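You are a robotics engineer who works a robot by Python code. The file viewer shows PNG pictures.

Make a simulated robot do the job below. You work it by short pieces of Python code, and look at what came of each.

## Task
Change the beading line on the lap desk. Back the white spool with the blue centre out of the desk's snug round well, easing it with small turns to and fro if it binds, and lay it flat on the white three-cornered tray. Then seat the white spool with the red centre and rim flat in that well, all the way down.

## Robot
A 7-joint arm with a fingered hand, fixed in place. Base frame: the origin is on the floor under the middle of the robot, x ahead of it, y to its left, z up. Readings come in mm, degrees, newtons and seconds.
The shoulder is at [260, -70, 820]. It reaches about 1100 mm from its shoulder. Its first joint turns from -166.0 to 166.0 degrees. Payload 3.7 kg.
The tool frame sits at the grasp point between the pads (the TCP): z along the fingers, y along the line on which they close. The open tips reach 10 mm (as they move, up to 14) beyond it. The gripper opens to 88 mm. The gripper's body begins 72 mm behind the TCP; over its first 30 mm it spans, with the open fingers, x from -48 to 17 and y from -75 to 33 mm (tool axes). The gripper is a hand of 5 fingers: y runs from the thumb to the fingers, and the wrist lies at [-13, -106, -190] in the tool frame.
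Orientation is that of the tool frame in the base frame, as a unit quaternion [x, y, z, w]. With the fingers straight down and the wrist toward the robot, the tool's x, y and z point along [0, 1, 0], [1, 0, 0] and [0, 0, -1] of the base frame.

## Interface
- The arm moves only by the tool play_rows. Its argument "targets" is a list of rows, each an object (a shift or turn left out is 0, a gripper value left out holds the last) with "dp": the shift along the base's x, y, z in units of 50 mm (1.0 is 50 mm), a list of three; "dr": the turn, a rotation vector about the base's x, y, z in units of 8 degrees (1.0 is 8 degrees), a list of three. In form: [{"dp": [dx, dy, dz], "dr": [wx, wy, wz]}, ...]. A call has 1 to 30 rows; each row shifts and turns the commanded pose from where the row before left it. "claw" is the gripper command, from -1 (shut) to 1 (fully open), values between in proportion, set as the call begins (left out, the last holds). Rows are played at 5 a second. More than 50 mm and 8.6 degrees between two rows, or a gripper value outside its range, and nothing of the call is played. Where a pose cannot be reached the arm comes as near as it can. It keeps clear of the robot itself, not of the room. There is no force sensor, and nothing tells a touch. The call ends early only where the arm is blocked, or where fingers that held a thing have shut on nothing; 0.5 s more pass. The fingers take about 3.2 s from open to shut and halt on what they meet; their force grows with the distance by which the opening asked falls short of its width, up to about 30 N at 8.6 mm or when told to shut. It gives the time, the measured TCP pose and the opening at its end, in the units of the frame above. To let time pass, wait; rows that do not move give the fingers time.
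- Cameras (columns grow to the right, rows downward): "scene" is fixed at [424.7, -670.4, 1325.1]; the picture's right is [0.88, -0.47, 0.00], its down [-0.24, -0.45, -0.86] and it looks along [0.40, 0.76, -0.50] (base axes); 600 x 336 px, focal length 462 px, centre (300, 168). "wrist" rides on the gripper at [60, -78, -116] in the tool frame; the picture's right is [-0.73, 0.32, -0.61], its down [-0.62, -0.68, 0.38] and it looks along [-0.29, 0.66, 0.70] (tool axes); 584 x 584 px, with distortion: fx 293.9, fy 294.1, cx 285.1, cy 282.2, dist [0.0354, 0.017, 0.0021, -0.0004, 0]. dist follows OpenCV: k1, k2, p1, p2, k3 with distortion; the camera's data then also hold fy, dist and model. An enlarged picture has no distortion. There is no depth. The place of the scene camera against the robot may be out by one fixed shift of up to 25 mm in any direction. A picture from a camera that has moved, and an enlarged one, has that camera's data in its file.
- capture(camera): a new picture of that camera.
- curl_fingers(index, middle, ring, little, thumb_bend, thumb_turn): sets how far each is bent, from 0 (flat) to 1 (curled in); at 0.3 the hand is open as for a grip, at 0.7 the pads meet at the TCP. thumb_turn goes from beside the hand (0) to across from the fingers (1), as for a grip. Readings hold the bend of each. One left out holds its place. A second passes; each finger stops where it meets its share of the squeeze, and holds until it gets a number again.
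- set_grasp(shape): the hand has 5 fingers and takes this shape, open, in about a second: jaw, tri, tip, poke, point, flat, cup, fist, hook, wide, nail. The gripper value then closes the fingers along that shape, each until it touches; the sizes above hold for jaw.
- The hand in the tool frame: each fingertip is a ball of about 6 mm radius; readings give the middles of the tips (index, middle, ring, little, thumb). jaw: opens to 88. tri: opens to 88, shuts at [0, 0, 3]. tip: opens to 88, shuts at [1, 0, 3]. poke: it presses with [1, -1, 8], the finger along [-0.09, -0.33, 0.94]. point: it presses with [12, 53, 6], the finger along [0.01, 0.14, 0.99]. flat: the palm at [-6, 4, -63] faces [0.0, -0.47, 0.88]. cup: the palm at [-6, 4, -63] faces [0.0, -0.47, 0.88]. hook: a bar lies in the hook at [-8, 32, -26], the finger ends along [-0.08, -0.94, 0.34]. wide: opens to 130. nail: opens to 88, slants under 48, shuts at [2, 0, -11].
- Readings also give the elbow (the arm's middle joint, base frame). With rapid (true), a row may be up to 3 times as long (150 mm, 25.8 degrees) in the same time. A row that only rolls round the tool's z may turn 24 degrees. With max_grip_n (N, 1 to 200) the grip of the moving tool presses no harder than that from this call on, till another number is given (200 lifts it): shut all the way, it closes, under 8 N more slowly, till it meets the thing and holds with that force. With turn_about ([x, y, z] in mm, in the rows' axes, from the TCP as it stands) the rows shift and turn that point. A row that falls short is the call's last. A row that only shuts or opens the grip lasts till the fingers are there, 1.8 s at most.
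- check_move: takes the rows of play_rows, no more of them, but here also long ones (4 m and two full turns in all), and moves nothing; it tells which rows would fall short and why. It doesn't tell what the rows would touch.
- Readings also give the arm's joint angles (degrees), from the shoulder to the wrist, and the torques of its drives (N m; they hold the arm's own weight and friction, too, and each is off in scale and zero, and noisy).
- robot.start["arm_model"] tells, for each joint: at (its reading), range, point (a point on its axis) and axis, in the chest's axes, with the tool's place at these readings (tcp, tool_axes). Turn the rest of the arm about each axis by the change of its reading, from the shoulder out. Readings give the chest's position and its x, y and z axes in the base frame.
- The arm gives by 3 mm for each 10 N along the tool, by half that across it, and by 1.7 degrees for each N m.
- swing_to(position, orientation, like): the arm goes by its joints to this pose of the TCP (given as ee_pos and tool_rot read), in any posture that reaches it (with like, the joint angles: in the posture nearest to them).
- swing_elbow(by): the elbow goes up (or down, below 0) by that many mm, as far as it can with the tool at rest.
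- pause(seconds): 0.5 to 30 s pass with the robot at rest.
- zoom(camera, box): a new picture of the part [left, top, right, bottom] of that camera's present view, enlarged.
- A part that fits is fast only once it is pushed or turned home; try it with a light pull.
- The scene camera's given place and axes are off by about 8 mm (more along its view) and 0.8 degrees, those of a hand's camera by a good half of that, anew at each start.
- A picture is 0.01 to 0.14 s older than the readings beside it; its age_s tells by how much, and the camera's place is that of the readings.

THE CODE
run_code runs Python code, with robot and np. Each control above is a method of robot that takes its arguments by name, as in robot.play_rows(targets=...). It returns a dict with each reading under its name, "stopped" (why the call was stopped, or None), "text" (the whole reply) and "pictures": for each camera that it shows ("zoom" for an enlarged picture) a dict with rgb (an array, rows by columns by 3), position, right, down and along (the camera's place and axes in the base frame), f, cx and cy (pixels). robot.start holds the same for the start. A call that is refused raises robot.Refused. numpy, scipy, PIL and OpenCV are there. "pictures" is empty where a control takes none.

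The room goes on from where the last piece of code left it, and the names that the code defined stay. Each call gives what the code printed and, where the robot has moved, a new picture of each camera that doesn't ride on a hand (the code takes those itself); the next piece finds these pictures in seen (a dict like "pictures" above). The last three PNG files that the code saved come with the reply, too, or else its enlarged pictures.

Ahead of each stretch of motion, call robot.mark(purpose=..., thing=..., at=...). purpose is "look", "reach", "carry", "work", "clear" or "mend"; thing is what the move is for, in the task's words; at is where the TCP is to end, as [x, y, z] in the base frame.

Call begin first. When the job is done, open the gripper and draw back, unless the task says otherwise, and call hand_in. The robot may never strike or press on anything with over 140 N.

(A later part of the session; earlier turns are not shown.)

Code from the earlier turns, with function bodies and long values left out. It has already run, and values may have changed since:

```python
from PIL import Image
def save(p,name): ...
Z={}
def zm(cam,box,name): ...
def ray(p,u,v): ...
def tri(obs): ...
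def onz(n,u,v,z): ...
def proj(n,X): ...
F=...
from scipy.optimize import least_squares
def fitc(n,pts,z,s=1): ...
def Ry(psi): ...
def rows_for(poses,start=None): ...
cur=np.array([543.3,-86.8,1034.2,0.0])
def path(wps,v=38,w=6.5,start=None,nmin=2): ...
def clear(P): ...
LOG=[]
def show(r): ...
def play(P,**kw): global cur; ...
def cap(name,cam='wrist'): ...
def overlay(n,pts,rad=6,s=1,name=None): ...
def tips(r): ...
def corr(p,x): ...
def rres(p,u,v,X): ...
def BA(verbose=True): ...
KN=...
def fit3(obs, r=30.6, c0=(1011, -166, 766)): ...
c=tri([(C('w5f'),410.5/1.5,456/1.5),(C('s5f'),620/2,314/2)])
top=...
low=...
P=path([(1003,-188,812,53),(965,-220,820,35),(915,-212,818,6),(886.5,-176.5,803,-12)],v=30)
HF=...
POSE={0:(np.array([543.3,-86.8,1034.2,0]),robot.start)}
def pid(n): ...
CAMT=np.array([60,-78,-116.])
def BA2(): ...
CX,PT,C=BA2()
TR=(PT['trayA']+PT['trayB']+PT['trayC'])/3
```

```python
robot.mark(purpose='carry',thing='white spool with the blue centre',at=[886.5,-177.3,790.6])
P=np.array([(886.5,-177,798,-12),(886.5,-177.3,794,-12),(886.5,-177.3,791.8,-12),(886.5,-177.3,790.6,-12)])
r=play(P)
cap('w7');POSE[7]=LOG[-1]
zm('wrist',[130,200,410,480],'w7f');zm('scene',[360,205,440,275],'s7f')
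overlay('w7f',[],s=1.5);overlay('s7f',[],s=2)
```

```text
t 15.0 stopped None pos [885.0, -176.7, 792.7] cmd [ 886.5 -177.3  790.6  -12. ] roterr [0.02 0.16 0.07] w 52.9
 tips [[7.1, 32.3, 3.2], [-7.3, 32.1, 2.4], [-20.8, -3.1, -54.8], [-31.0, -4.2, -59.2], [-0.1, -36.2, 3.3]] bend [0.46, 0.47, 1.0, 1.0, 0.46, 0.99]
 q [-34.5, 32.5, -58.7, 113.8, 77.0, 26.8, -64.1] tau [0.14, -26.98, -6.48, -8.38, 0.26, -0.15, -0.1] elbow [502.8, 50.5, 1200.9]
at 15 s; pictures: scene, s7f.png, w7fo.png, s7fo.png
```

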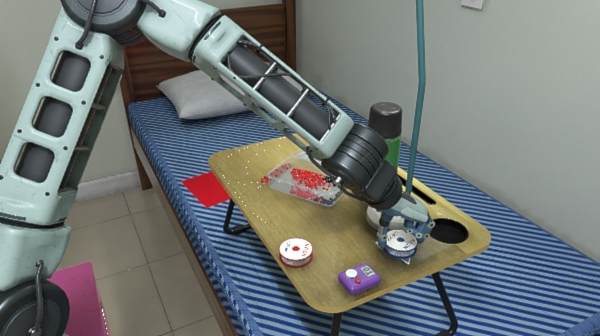

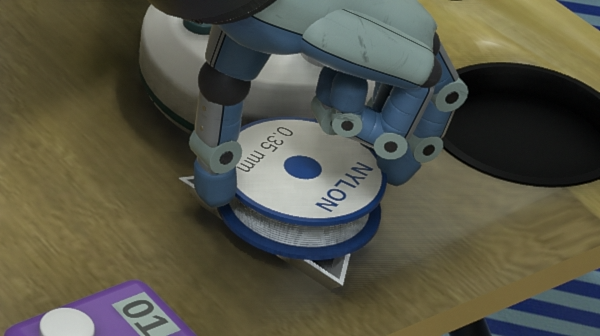

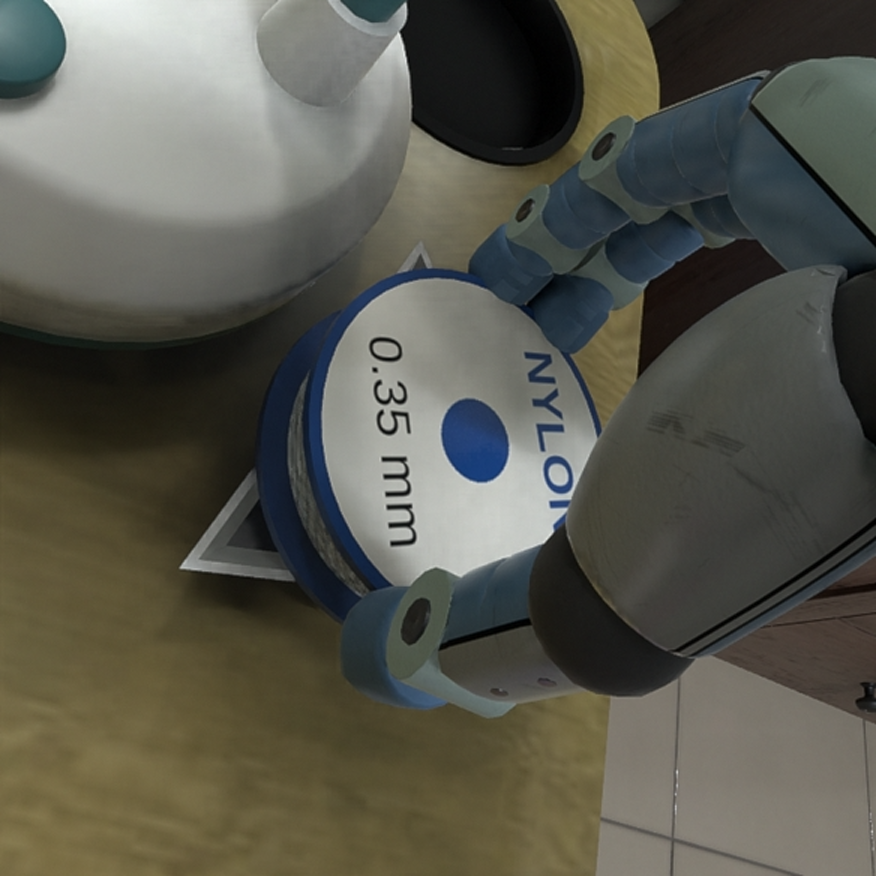

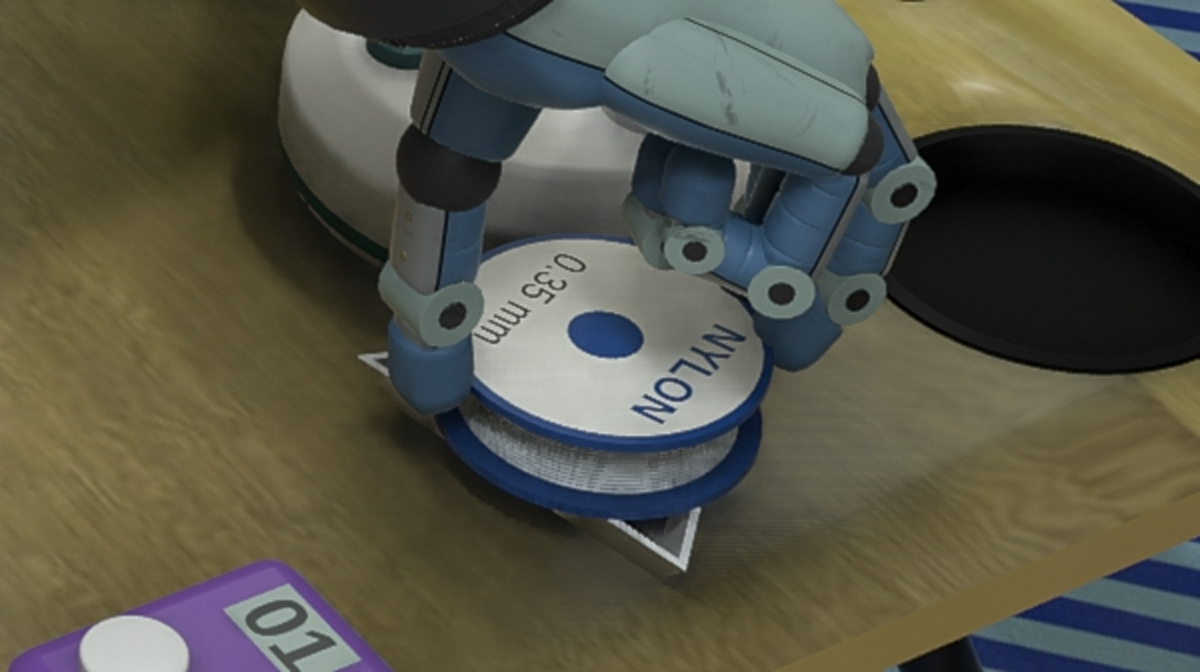

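```python
c=tri([(C('w7f'),475/1.5,440/1.5),(C('s7f'),605.5/2,334/2)]);print(c, Z['w7']['position']-Ry(-12)@CAMT)
o,d=ray(C('s7f'),605.5/2,334/2);t=((TR[:2]-o[:2])@d[:2])/(d[:2]@d[:2]);print('on tray axis',o+t*d)
if c[0][2]<792:
    robot.mark(purpose='clear',thing='white spool with the blue centre',at=[880,-177,825])
    r=play(np.array([cur]),claw=0.72)
    zm('scene',[360,205,440,275],'s8f');overlay('s8f',[],s=2)
    cap('w8');zm('wrist',[130,200,410,480],'w8f')
```

```text
(array([ 885.9, -175.5,  790.8]), [0.1, 0.1]) [ 886.32081141 -176.40596793  791.8       ]
on tray axis [ 886.50879252 -174.91601533  790.10968061]
t 16.2 stopped None pos [885.0, -176.6, 792.8] cmd [ 886.5 -177.3  790.6  -12. ] roterr [0.02 0.16 0.07] w 76.2
 tips [[7.2, 43.2, 3.4], [-6.9, 44.1, 2.8], [-20.8, -5.6, -49.4], [-30.1, -7.0, -54.5], [0.3, -44.1, 3.1]] bend [0.35, 0.36, 0.97, 0.98, 0.35, 0.98]
 q [-34.5, 32.5, -58.7, 113.8, 77.0, 26.8, -64.1] tau [0.24, -26.86, -6.24, -8.46, 0.33, -0.17, -0.16] elbow [502.8, 50.5, 1200.9]
at 16 s; pictures: scene, s8fo.png, w8.png, w8f.png
```

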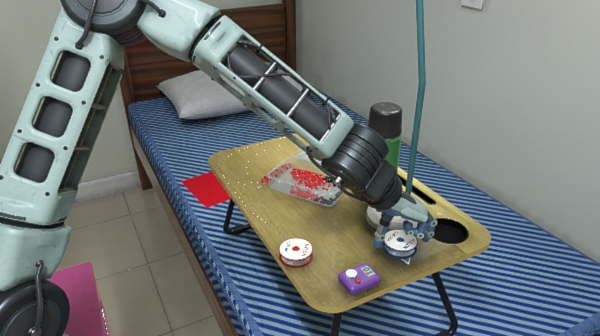

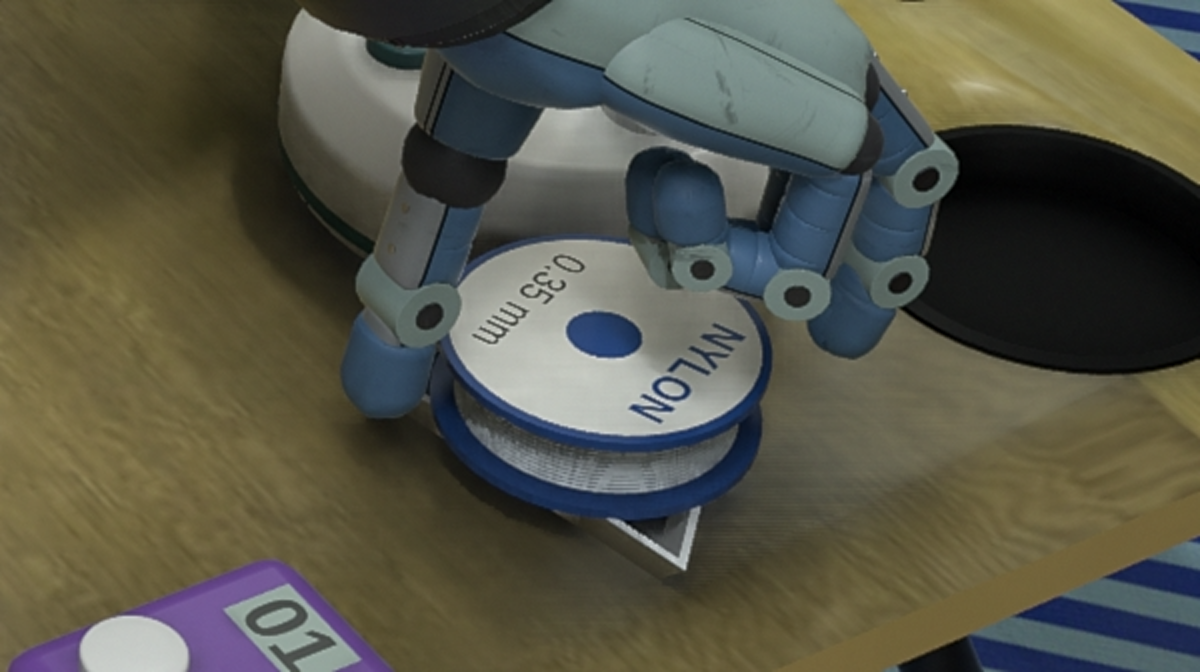

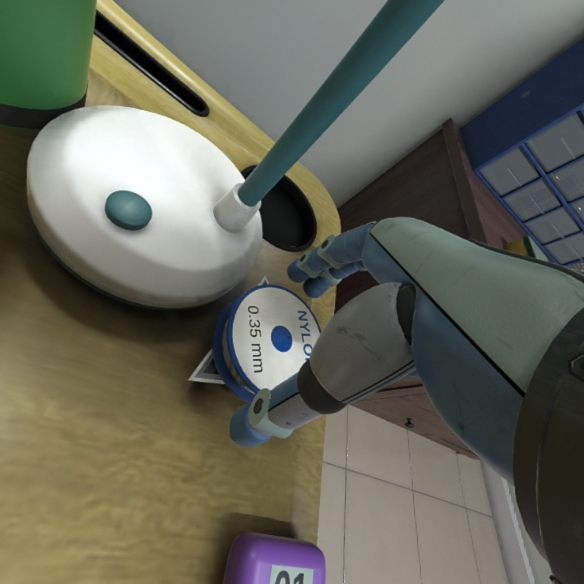

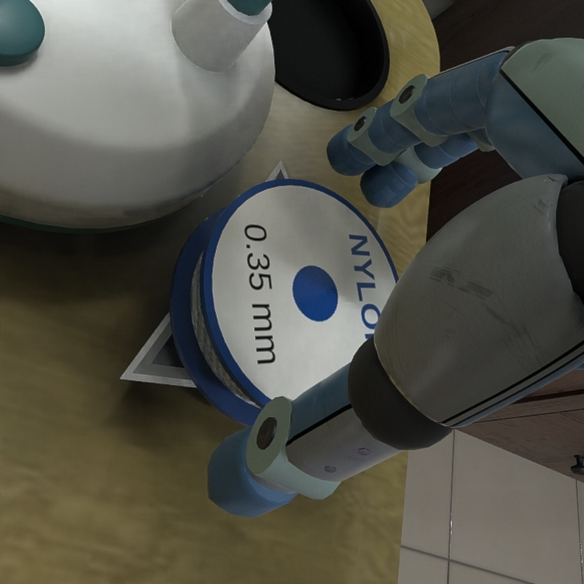

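```python
P=path([(885,-177.3,818,-12),(835,-160,838,-3),(740,-105,828,16),(714.5,-97.2,799,20)],v=34)
print(P.round(),clear(P))
ck=robot.check_move(targets=rows_for([(q[:3],Ry(q[3])) for q in list(P)+[np.array([714.5,-97.2,780,20])]],start=(cur[:3],Ry(cur[3]))))['text'];print(ck)
if ck.startswith('every row'):
    robot.mark(purpose='reach',thing='white spool with the red centre and rim',at=[714.5,-97,781])
    r=play(P)
    cap('w9');POSE[9]=LOG[-1]
    zm('wrist',[130,200,410,480],'w9f');zm('scene',[255,210,345,280],'s9f')
    overlay('w9f',[],s=1.5);overlay('s9f',[],s=2)
```

```text
[[ 886. -177.  802.  -12.]
 [ 882. -176.  823.  -12.]
 [ 852. -167.  836.   -6.]
 [ 821. -153.  838.   -0.]
 [ 792. -136.  836.    6.]
 [ 764. -117.  833.   11.]
 [ 735. -103.  825.   17.]
 [ 721.  -99.  808.   19.]
 [ 714.  -97.  799.   20.]] [ 27. 117. 164.]
every row is in reach
fingertips at the last pose, as now bent (base frame): [[753.0, -75.0, 777.0], [758.0, -88.0, 777.0], [715.0, -118.0, 829.0], [718.0, -127.0, 834.0], [672.0, -112.0, 777.0]]
t 18.5 stopped None pos [713.4, -96.8, 798.9] cmd [714.5 -97.2 799.   20. ] roterr [-0.25  0.04 -0.05] w 75.3
 tips [[7.2, 43.2, 3.4], [-6.9, 44.1, 2.8], [-20.8, -5.7, -46.9], [-31.5, -6.8, -51.6], [0.4, -43.5, 2.9]] bend [0.35, 0.36, 0.95, 0.96, 0.36, 0.98]
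 q [-43.6, 6.5, -58.0, 137.1, 76.5, 24.9, -100.5] tau [0.32, -12.11, -2.41, -8.01, 0.28, 0.2, -0.07] elbow [337.3, -43.5, 1279.5]
at 18 s; pictures: scene, s9f.png, w9fo.png, s9fo.png
```

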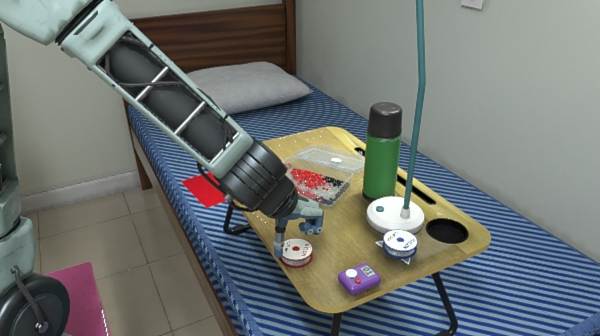

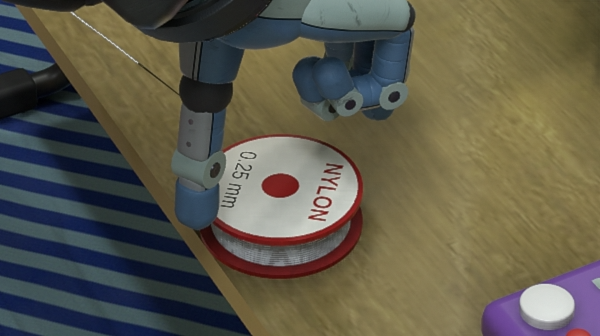

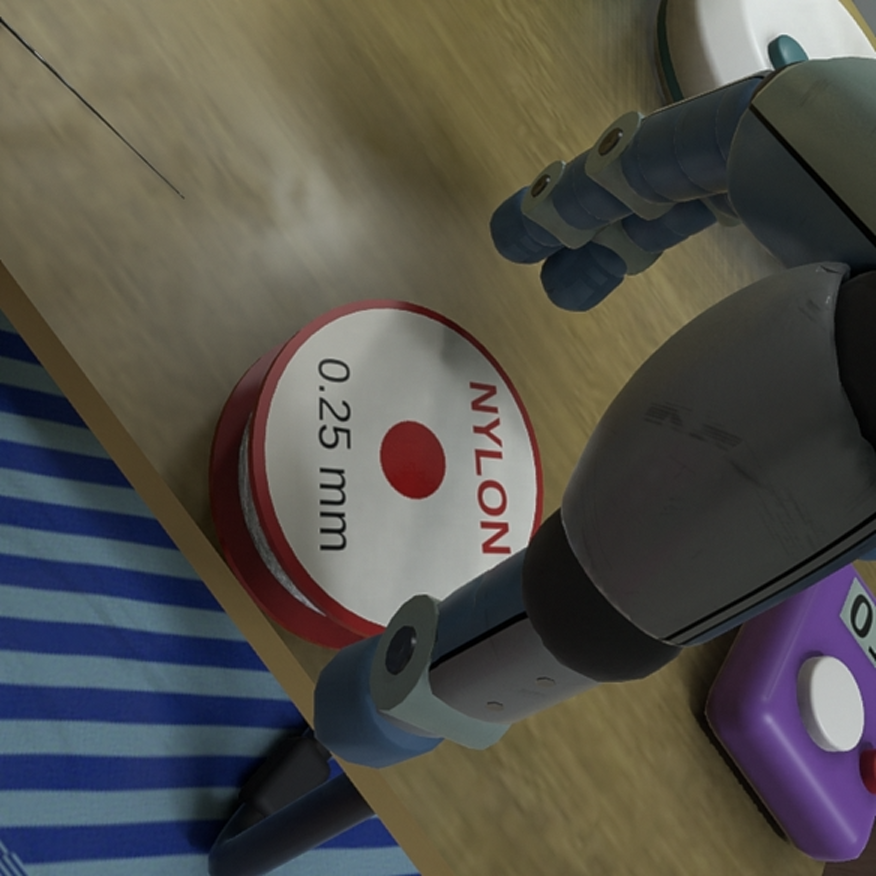

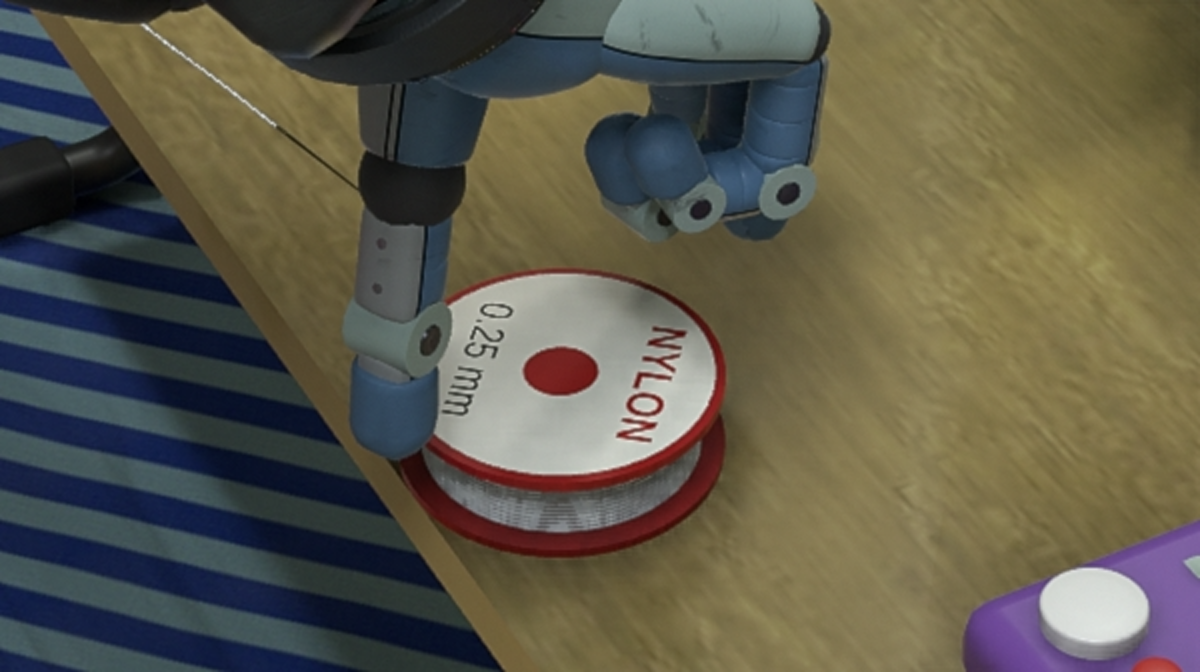

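```python
F['red']+=[('w9f',413/1.5,460/1.5),('s9f',561/2,371/2)]
F['trayA'].append(('w7f',179/1.5,569/1.5));F['trayB'].append(('w7f',421/1.5,239/1.5))
HF['held']+=[('w7f',475/1.5,440/1.5),('s7f',605.5/2,334/2)]
CX,PT,C=BA2()
print('red top',fitc(C('w9f'),[(254,440),(297,333),(378,300),(480,345),(543,490),(365,622),(285,545)],PT['red'][2],1.5))
zm('scene',[420,212,476,248],'s9w')
im=Z['s9w']['rgb'].astype(float);im=(255*(im/255)**0.5).astype(np.uint8);Image.fromarray(im).resize((1200,672),Image.LANCZOS).save('s9wg.png')
for z in (761,762,763):
  print(z,'well',fitc(C('sb'),[(186,300),(230,185),(350,122),(480,110),(900,250),(988,400),(930,523),(700,590),(500,560),(300,462)],z,2),
   fitc(C('w1a'),[(68,235),(110,105),(250,42),(380,82),(505,270),(515,340),(460,480),(335,533),(200,487),(100,370)],z),
   fitc(C('w2f'),[(69,490),(120,335),(270,264),(400,312),(500,460),(190,745),(105,640)],z,1.5))
```

```text
cam [ 0.78  3.53  0.35  0.13 -0.45  0.12 -0.76 -1.7  -3.42 -0.42 -0.24  0.15] rms 0.44 max 1.47
blue [1008.7 -167.7  768.2] [1.  0.6 1.2]
red [714.4 -96.  778.9] [0.9 0.7 1.2]
lampbtn [905.6 -85.2 797. ] [0.7 0.8 1.1]
trayA [ 855.7 -141.4  772.1] [0.6 0.6 0.9]
trayB [ 930.8 -165.5  772. ] [0.6 0.5 0.9]
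cntW [ 764.6 -200.5  784.8] [1.  0.9 1.2]
cntR [ 764.3 -220.4  785. ] [1.  0.9 1.2]
stem [ 935.7 -125.6  812.2] [0.8 0.8 1.1]
trayC [ 872.5 -218.4  771.8] [0.8 0.7 1.1]
held [ 0.9 -0.7  1. ] [0.5 0.6 0.8]
thax [  8.1 -41.  -16.5] [0.7 0.8 1.1]
0 [ 543.   -86.3 1034.1] [ 543.3  -86.8 1034.2    0. ]
1 [ 963.7 -220.6  861.3] [ 965. -222.  860.   55.]
2 [1010.3 -165.8  786.1] [1010.2 -166.2  786.    55. ]
3 [1010.4 -165.2  769.9] [1010.7 -166.2  768.5   55. ]
4 [1010.7 -164.9  770.4] [1010.7 -166.2  768.5   55. ]
5 [1008.9 -168.   792.3] [1009.  -168.6  792.    55. ]
6 [ 886.6 -175.2  803.6] [ 886.5 -176.5  803.   -12. ]
7 [ 886.2 -176.5  791.7] [ 886.5 -177.3  790.6  -12. ]
9 [713.7 -96.6 798.9] [714.5 -97.2 799.   20. ]
red top (array([714.9, -95.3,  30.2]), np.float64(0.57))
761 well (array([1010.5, -166.6,   40.6]), np.float64(0.39)) (array([1009.1, -167.2,   40.2]), np.float64(0.53)) (array([1009.4, -166.8,   40.1]), np.float64(0.36))
762 well (array([1009.4, -167.5,   40.5]), np.float64(0.39)) (array([1008.4, -167.6,   40.1]), np.float64(0.52)) (array([1008.7, -167. ,   39.8]), np.float64(0.36))
763 well (array([1008.4, -168.4,   40.4]), np.float64(0.39)) (array([1007.8, -167.9,   39.9]), np.float64(0.52)) (array([1008. , -167.2,   39.5]), np.float64(0.35))
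at 18 s; pictures: s9w.png, s9wg.png
```

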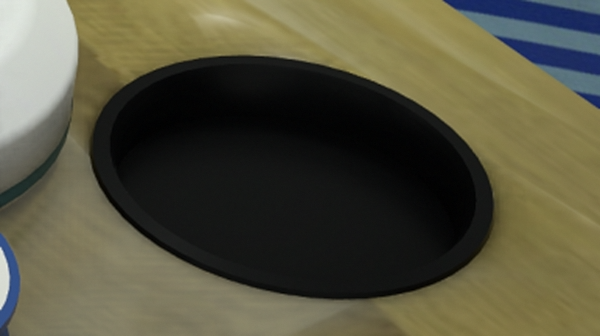

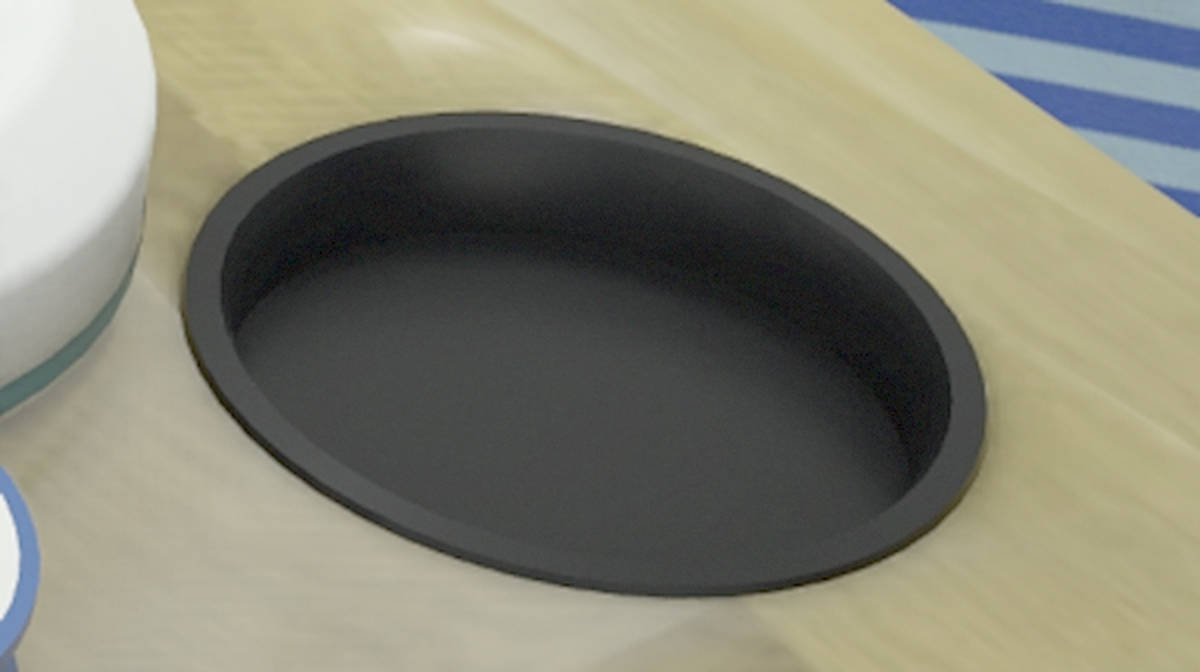

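```python
robot.mark(purpose='reach',thing='white spool with the red centre and rim',at=[715.2,-96.4,781.3])
P=np.array([(715,-96.7,792,20),(715.2,-96.4,785,20),(715.2,-96.4,781.3,20)])
r=play(P)
r=play(np.array([cur]),claw=0.1)
cap('wA');zm('wrist',[130,200,410,480],'wAf');zm('scene',[255,210,345,280],'sAf')
overlay('wAf',[],s=1.5);overlay('sAf',[],s=2)
```

```text
t 19.4 stopped None pos [714.3, -95.2, 780.7] cmd [715.2 -96.4 781.3  20. ] roterr [-0.25  0.04 -0.21] w 75.3
 tips [[7.2, 43.2, 3.4], [-6.9, 44.1, 2.8], [-20.8, -5.7, -46.9], [-31.5, -6.8, -51.6], [0.4, -43.5, 2.9]] bend [0.35, 0.36, 0.95, 0.96, 0.36, 0.98]
 q [-41.5, 9.5, -56.5, 138.2, 84.3, 26.5, -107.9] tau [0.35, -13.12, -2.61, -7.74, 0.32, 0.31, -0.18] elbow [358.2, -29.9, 1278.2]
t 20.7 stopped None pos [714.4, -95.1, 781.0] cmd [715.2 -96.4 781.3  20. ] roterr [-0.25  0.04 -0.05] w 48.1
 tips [[8.4, 33.1, 3.7], [-7.2, 34.1, 3.4], [-21.1, -6.3, -50.8], [-30.5, -7.4, -56.2], [0.4, -33.1, 3.5]] bend [0.45, 0.45, 0.98, 0.99, 0.5, 0.99]
 q [-41.5, 9.4, -56.5, 138.2, 84.3, 26.5, -107.8] tau [0.28, -12.58, -2.39, -7.91, 0.38, 0.26, -0.18] elbow [358.2, -29.9, 1278.2]
at 21 s; pictures: scene, sAf.png, wAfo.png, sAfo.png
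```

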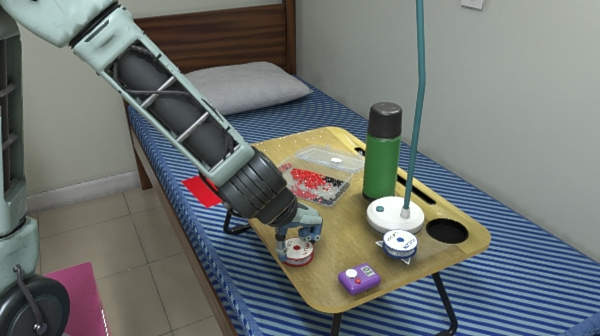

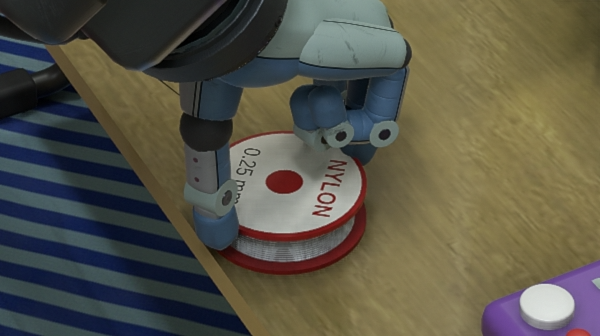

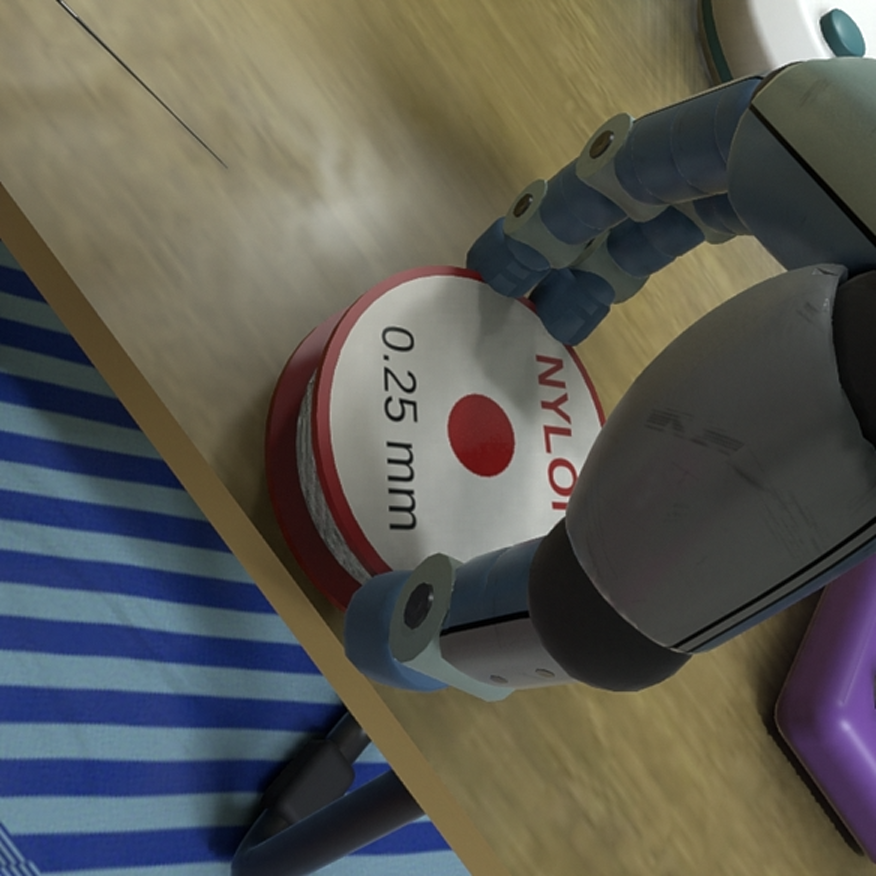

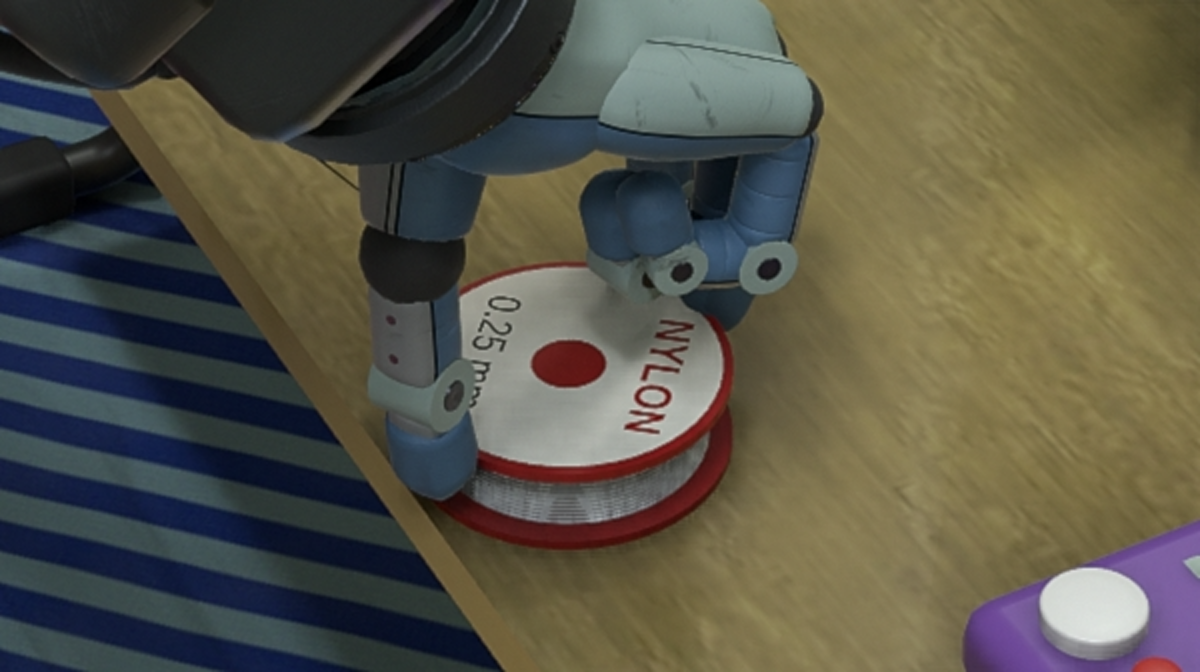

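```python
STEM=PT['stem'][:2]
P=np.vstack([[(715.2,-96.4,786,20)],path([(719,-99,808,20.5),(790,-160,846,31),(900,-218,848,46),(975,-210,832,54),(1004,-175,808,55),(1008.6,-168.5,790,55)],v=32,start=np.array([715.2,-96.4,786,20]))])
print(P.round(),clear(P))
ck=robot.check_move(targets=rows_for([(q[:3],Ry(q[3])) for q in P],start=(cur[:3],Ry(cur[3]))))['text'];print(ck)
if ck.startswith('every row') and clear(P)[0]>25:
    robot.mark(purpose='carry',thing='white spool with the red centre and rim',at=[1008.6,-168.5,769])
    r=play(P)
    cap('wB');zm('wrist',[170,215,410,455],'wBf');zm('scene',[415,195,480,245],'sBf')
    overlay('wBf',[],s=1.5);overlay('sBf',[],s=2)
```

```text
[[ 715.  -96.  786.   20.]
 [ 716.  -97.  796.   20.]
 [ 723. -102.  815.   21.]
 [ 742. -120.  831.   24.]
 [ 764. -139.  841.   27.]
 [ 788. -158.  846.   31.]
 [ 813. -177.  847.   34.]
 [ 838. -194.  847.   38.]
 [ 865. -210.  848.   42.]
 [ 895. -218.  848.   45.]
 [ 926. -217.  846.   49.]
 [ 956. -214.  839.   53.]
 [ 983. -205.  828.   54.]
 [ 999. -182.  815.   55.]
 [1007. -171.  800.   55.]
 [1009. -168.  790.   55.]] [ 25.  75. 139.]
every row is in reach
fingertips at the last pose, as now bent (base frame): [[1020.0, -136.0, 787.0], [1033.0, -144.0, 787.0], [1022.0, -185.0, 841.0], [1028.0, -191.0, 846.0], [988.0, -194.0, 787.0]]
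at 21 s; pictures: scene
```

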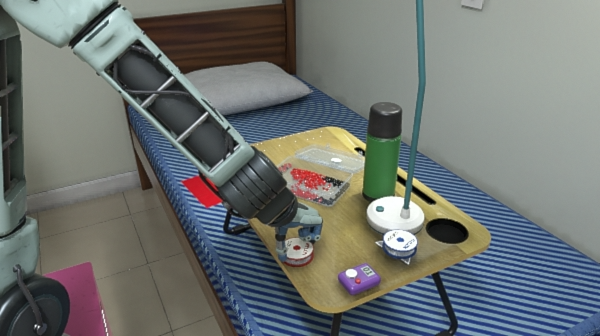

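```python
P=np.vstack([[(715.2,-96.4,786,20)],path([(719,-99,808,20.5),(790,-165,846,31),(900,-228,848,46),(975,-214,832,54),(1004,-175,808,55),(1008.6,-168.5,790,55)],v=32,start=np.array([715.2,-96.4,786,20]))])
print(clear(P))
ck=robot.check_move(targets=rows_for([(q[:3],Ry(q[3])) for q in P],start=(cur[:3],Ry(cur[3]))))['text'];print(ck)
if ck.startswith('every row') and clear(P)[0]>25:
    robot.mark(purpose='carry',thing='white spool with the red centre and rim',at=[1008.6,-168.5,769])
    r=play(P)
    cap('wB');zm('wrist',[170,215,410,455],'wBf');zm('scene',[415,195,480,245],'sBf')
    overlay('wBf',[],s=1.5);overlay('sBf',[],s=2)
```

```text
[ 34.  75. 139.]
every row is in reach
fingertips at the last pose, as now bent (base frame): [[1020.0, -136.0, 787.0], [1033.0, -144.0, 787.0], [1022.0, -184.0, 841.0], [1029.0, -190.0, 846.0], [988.0, -194.0, 787.0]]
t 21.8 stopped stopped in row 4: the held thing left the tool; the commanded pose is now the measured one pos [733.1, -111.7, 824.8] cmd [1008.6 -168.5  790.    55. ] roterr [ -0.11   0.03 -32.25] w 41.8
 tips [[7.7, 30.5, 2.6], [-8.4, 29.6, 3.9], [-21.6, -6.0, -49.0], [-30.7, -7.0, -53.5], [-0.3, -27.8, 2.0]] bend [0.48, 0.49, 0.97, 0.98, 0.55, 1.0]
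 q [-42.0, 7.0, -58.9, 131.9, 66.8, 30.1, -93.7] tau [0.36, -10.96, -2.42, -8.5, 0.38, 0.13, -0.1] elbow [340.6, -42.9, 1282.1]
at 22 s; pictures: scene, sBf.png, wBfo.png, sBfo.png
```

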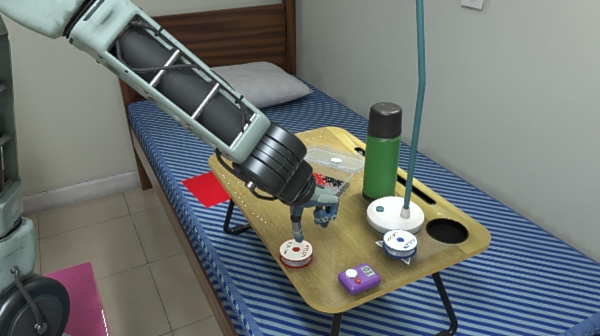

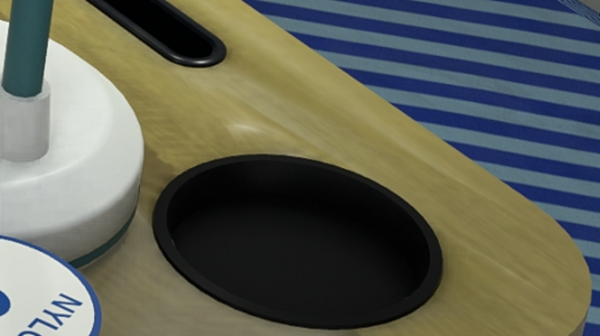

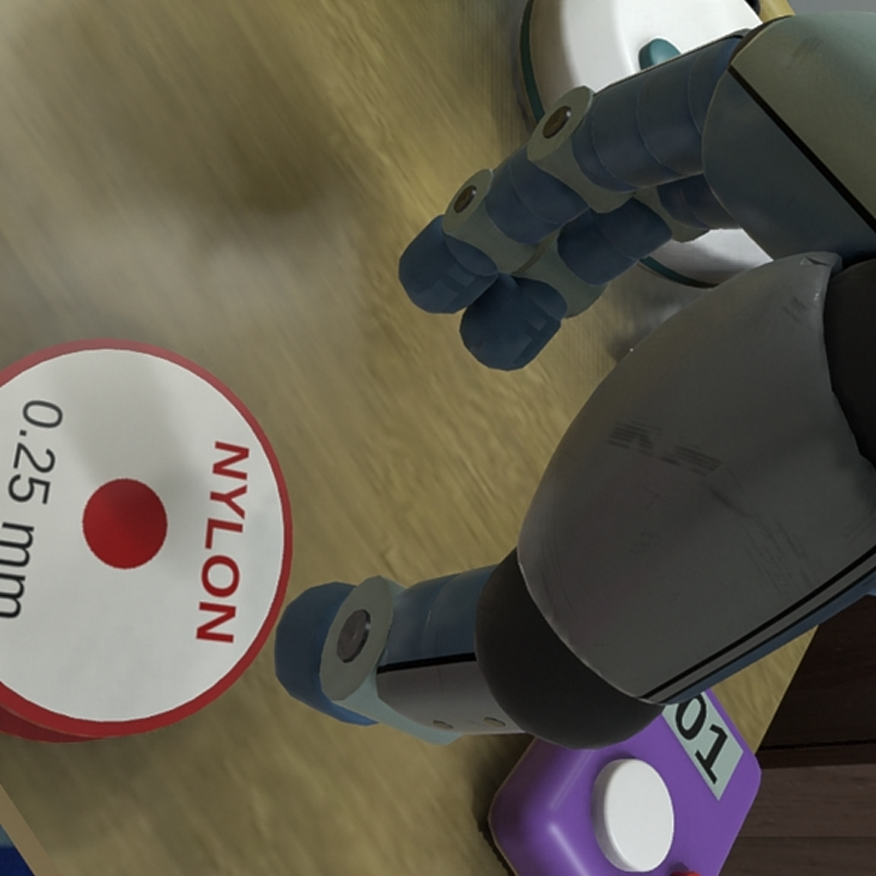

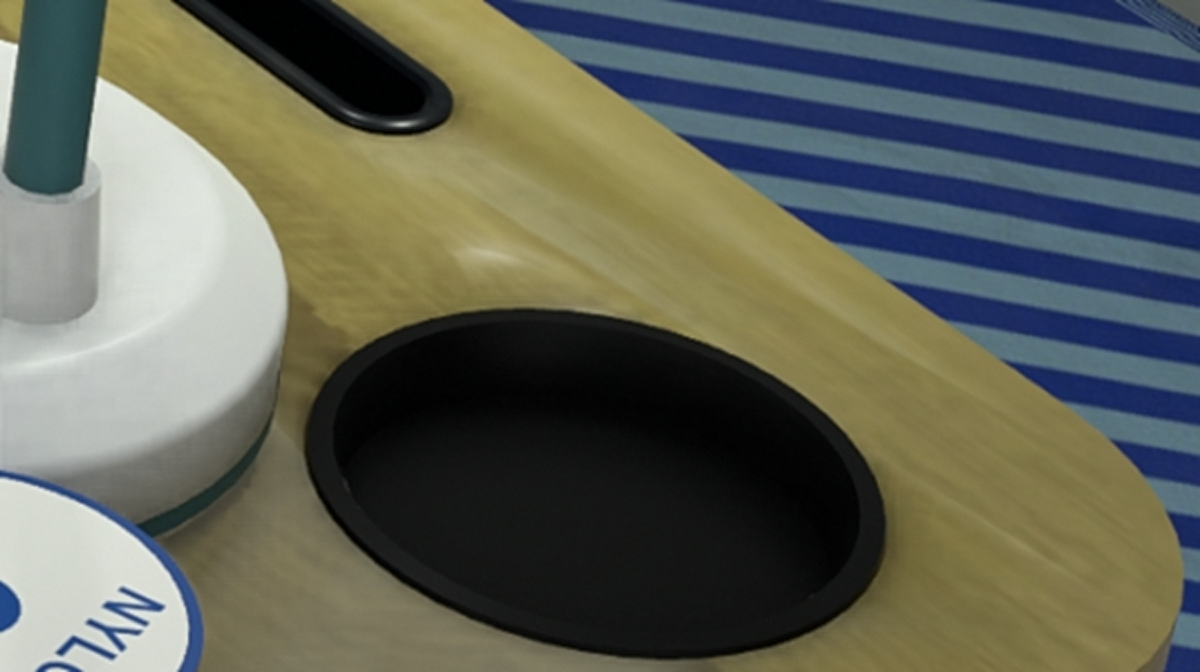

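```python
rl=LOG[-1][1];cur=np.array([*rl['ee_pos'],22.8]);LOG[-1]=(cur.copy(),rl)
def CC(n): return corr(Z[n],CX)
print('tcp by cam',Z['wB']['position']-Ry(22.8)@CAMT,'prev',Z['wA']['position']-Ry(20)@CAMT)
print('failed grip: spool',tri([(CC('wAf'),481/1.5,435/1.5),(CC('sAf'),569/2,363/2)]))
zm('scene',[255,210,345,280],'sBr');overlay('sBr',[],s=2)
print('now (wrist)',onz(CC('wBf'),125/1.5,523/1.5,779))
Z['c6']=C('s6f');overlay('c6',tips(POSE[6][1])[[0,1,4]],s=2)
Z['cA']=CC('sAf');overlay('cA',tips(LOG[-2][1])[[0,1,4]],s=2)
```

```text
tcp by cam [ 732.45626101 -110.48557335  824.1       ] prev [713.91723302 -92.80398607 779.9       ]
failed grip: spool (array([717.1, -93.3, 777.2]), [0.6, 0.6])
now (wrist) [712.32359774 -97.68670204 779.        ]
at 22 s; pictures: sBro.png, c6o.png, cAo.png
```

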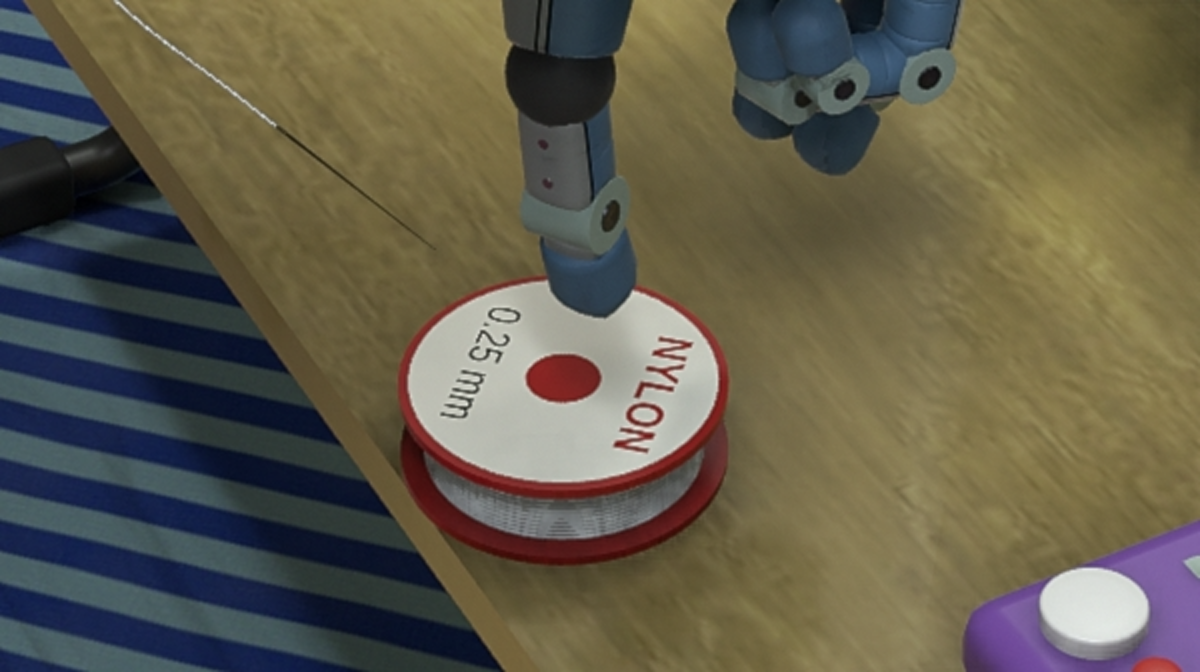

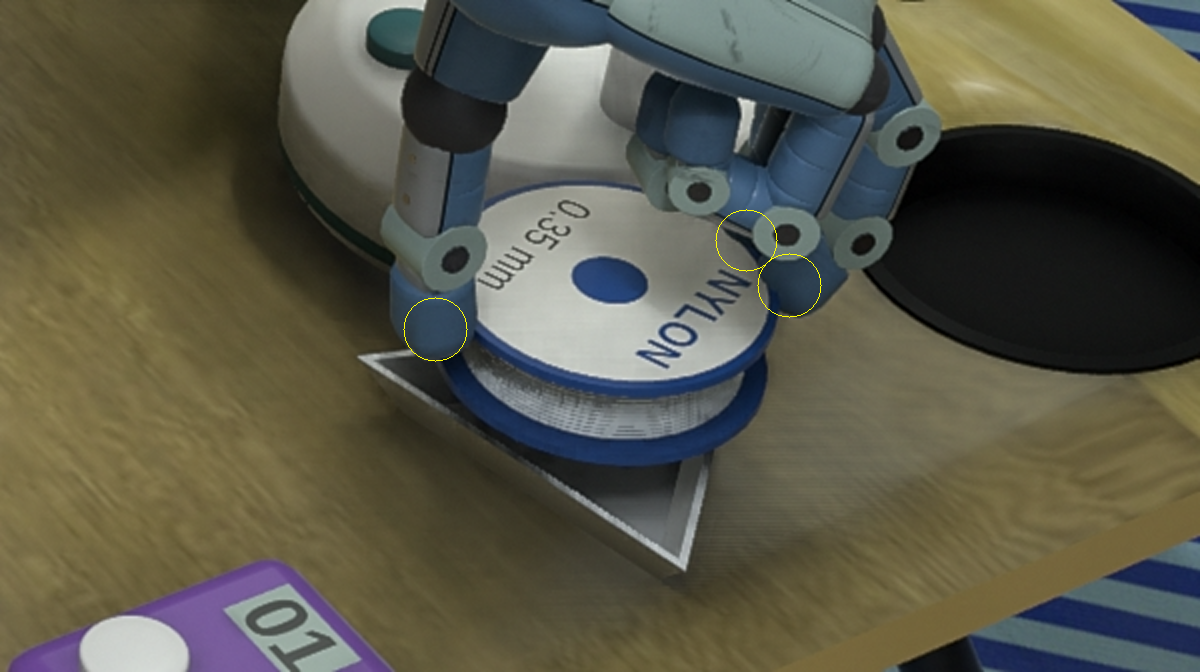

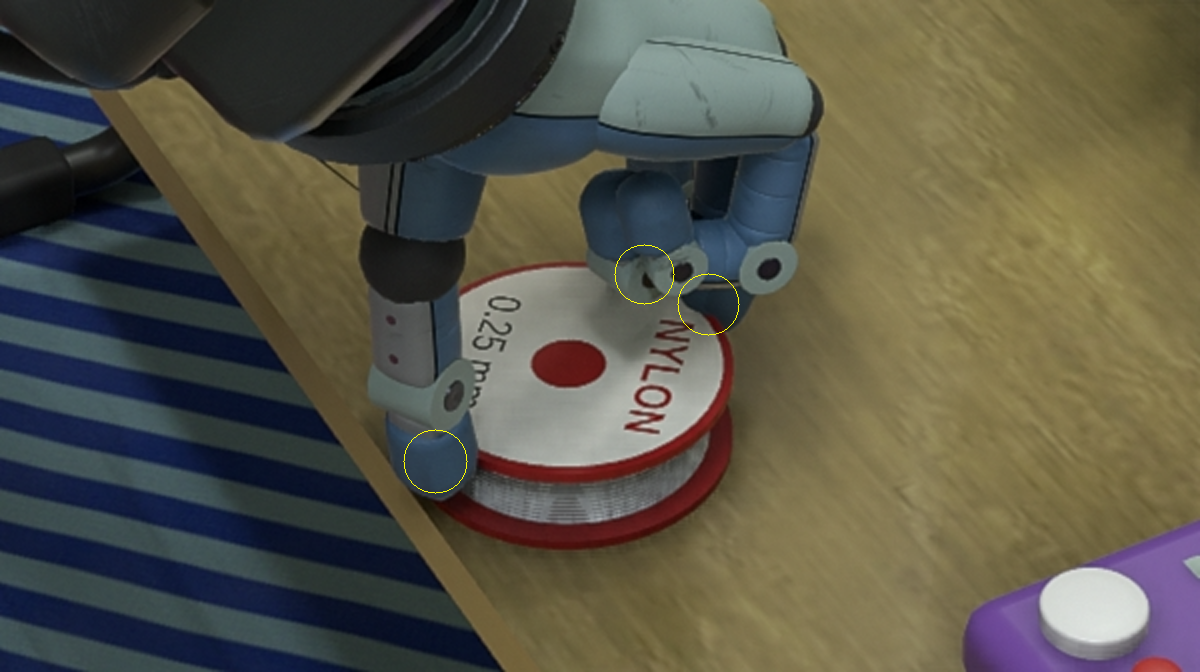

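```python
RC=onz(CC('sBr'),563.5/2,378/2,779);print(RC, onz(CC('s9f'),561/2,371/2,779))
robot.mark(purpose='mend',thing='white spool with the red centre and rim',at=[714.5,-98.6,777.6])
x,y=714.6,-98.8
P=np.array([(731.5,-110.5,823.5,22.8),(728,-108,820,22.8),(723.5,-105,815,22.8),(719,-102,809,22.8),(716,-99.8,803,22.8),(x,y,797,22.8),(x,y,791,22.8),(x,y,785,22.8),(x,y,780,22.8),(x,y,777.6,22.8)])
r=play(P,claw=0.72)
cap('wC');zm('wrist',[130,200,410,480],'wCf');zm('scene',[255,210,345,280],'sCf')
overlay('wCf',[],s=1.5);overlay('sCf',[],s=2)
print(Z['wC']['position']-Ry(22.8)@CAMT)
```

```text
[713.89590178 -98.13561562 779.        ] [714.39763473 -96.13581667 779.        ]
t 24.2 stopped None pos [715.3, -99.4, 777.7] cmd [714.6 -98.8 777.6  22.8] roterr [-0.1   0.06 -0.05] w 76.8
 tips [[7.0, 44.2, 2.3], [-8.4, 44.0, 3.3], [-20.8, -6.8, -47.0], [-30.6, -7.6, -52.1], [0.0, -44.8, 2.4]] bend [0.36, 0.35, 0.95, 0.96, 0.35, 0.98]
 q [-38.4, 10.5, -54.8, 137.7, 83.7, 29.5, -110.4] tau [0.44, -14.18, -2.88, -7.22, 0.4, 0.32, -0.15] elbow [364.1, -28.6, 1272.6]
[713.75626101 -97.48557335 777.4       ]
at 24 s; pictures: scene, sCf.png, wCfo.png, sCfo.png
```

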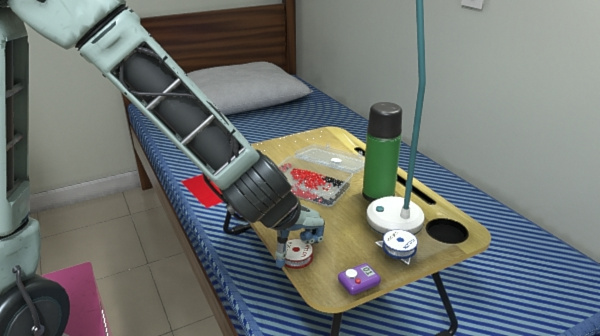

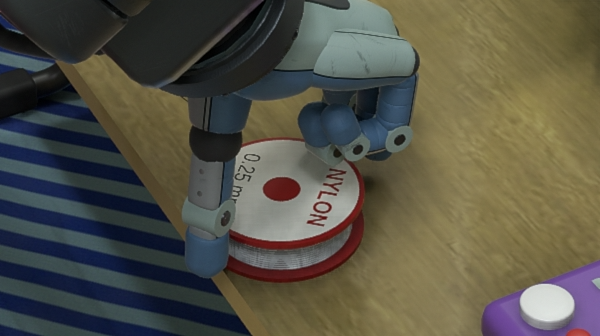

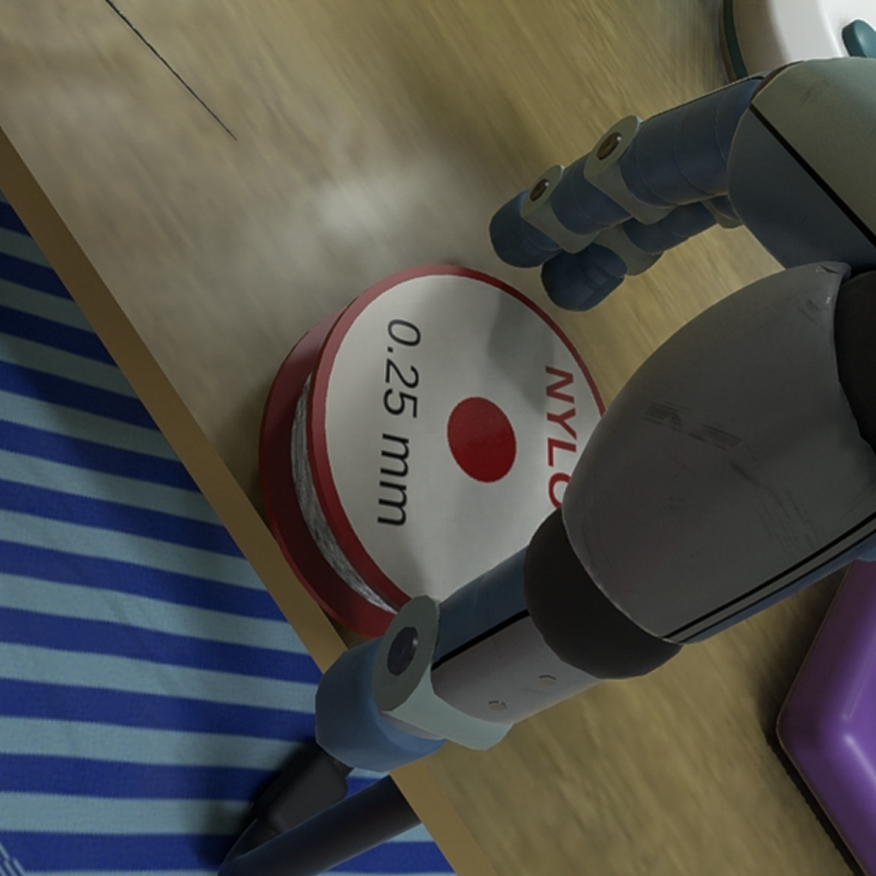

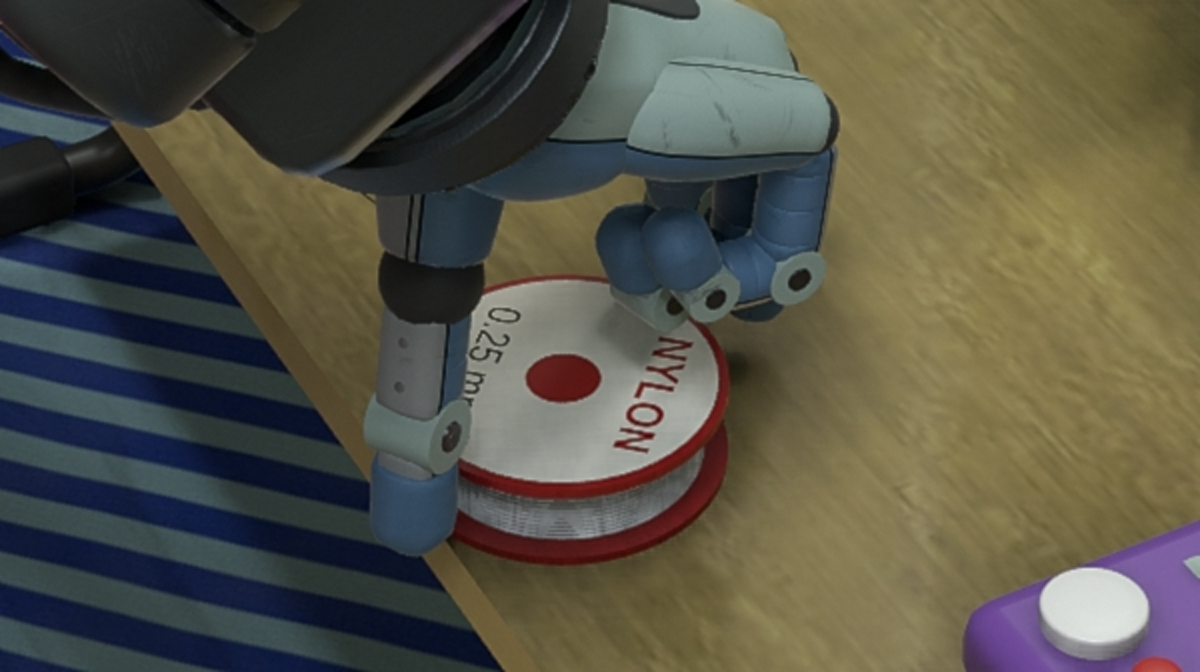

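```python
r=play(np.array([cur]),claw=0.0,max_grip_n=15)
cap('wD');zm('wrist',[130,200,410,480],'wDf');overlay('wDf',[],s=1.5)
t=np.array(r['fingertips']);gap=t[:2,1].mean()-t[4,1];print('gap',gap)
if gap>66:
    robot.mark(purpose='carry',thing='white spool with the red centre and rim',at=[1008.6,-168.5,769])
    r=play(np.array([cur+[0,0,2.5,0],cur+[0,0,6,0],cur+[0,0,10,0]]))
    cap('wE');zm('wrist',[130,200,410,480],'wEf');zm('scene',[255,210,345,280],'sEf')
    overlay('wDf',[],s=1.5);overlay('wEf',[],s=1.5);overlay('sEf',[],s=2)
```

```text
t 25.5 stopped None pos [715.6, -99.3, 777.0] cmd [714.6 -98.8 777.6  22.8] roterr [-0.1   0.06 -0.05] w 56.3
 tips [[7.3, 34.3, 3.2], [-7.9, 32.9, 2.9], [-19.8, -5.9, -50.4], [-29.9, -7.7, -55.5], [-0.8, -34.1, 2.8]] bend [0.45, 0.45, 0.99, 0.99, 0.44, 0.99]
 q [-38.3, 10.6, -54.7, 137.6, 83.7, 29.6, -110.5] tau [0.28, -13.89, -2.63, -7.63, 0.48, 0.24, -0.17] elbow [367.8, -29.5, 1273.1]
gap 67.69999999999999
t 26.4 stopped None pos [714.0, -99.8, 787.7] cmd [714.6 -98.8 787.6  22.8] roterr [-0.1   0.06 -0.05] w 55.6
 tips [[7.7, 33.7, 3.5], [-7.5, 34.0, 2.9], [-20.9, -5.3, -53.7], [-30.8, -6.4, -59.6], [-0.8, -34.1, 2.8]] bend [0.44, 0.45, 1.0, 1.0, 0.46, 0.99]
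 q [-39.1, 8.9, -55.2, 137.2, 80.1, 28.6, -107.1] tau [0.16, -12.1, -2.63, -7.64, 0.32, 0.31, -0.17] elbow [355.8, -36.9, 1275.8]
at 26 s; pictures: scene, wDfo.png, wEfo.png, sEfo.png
```

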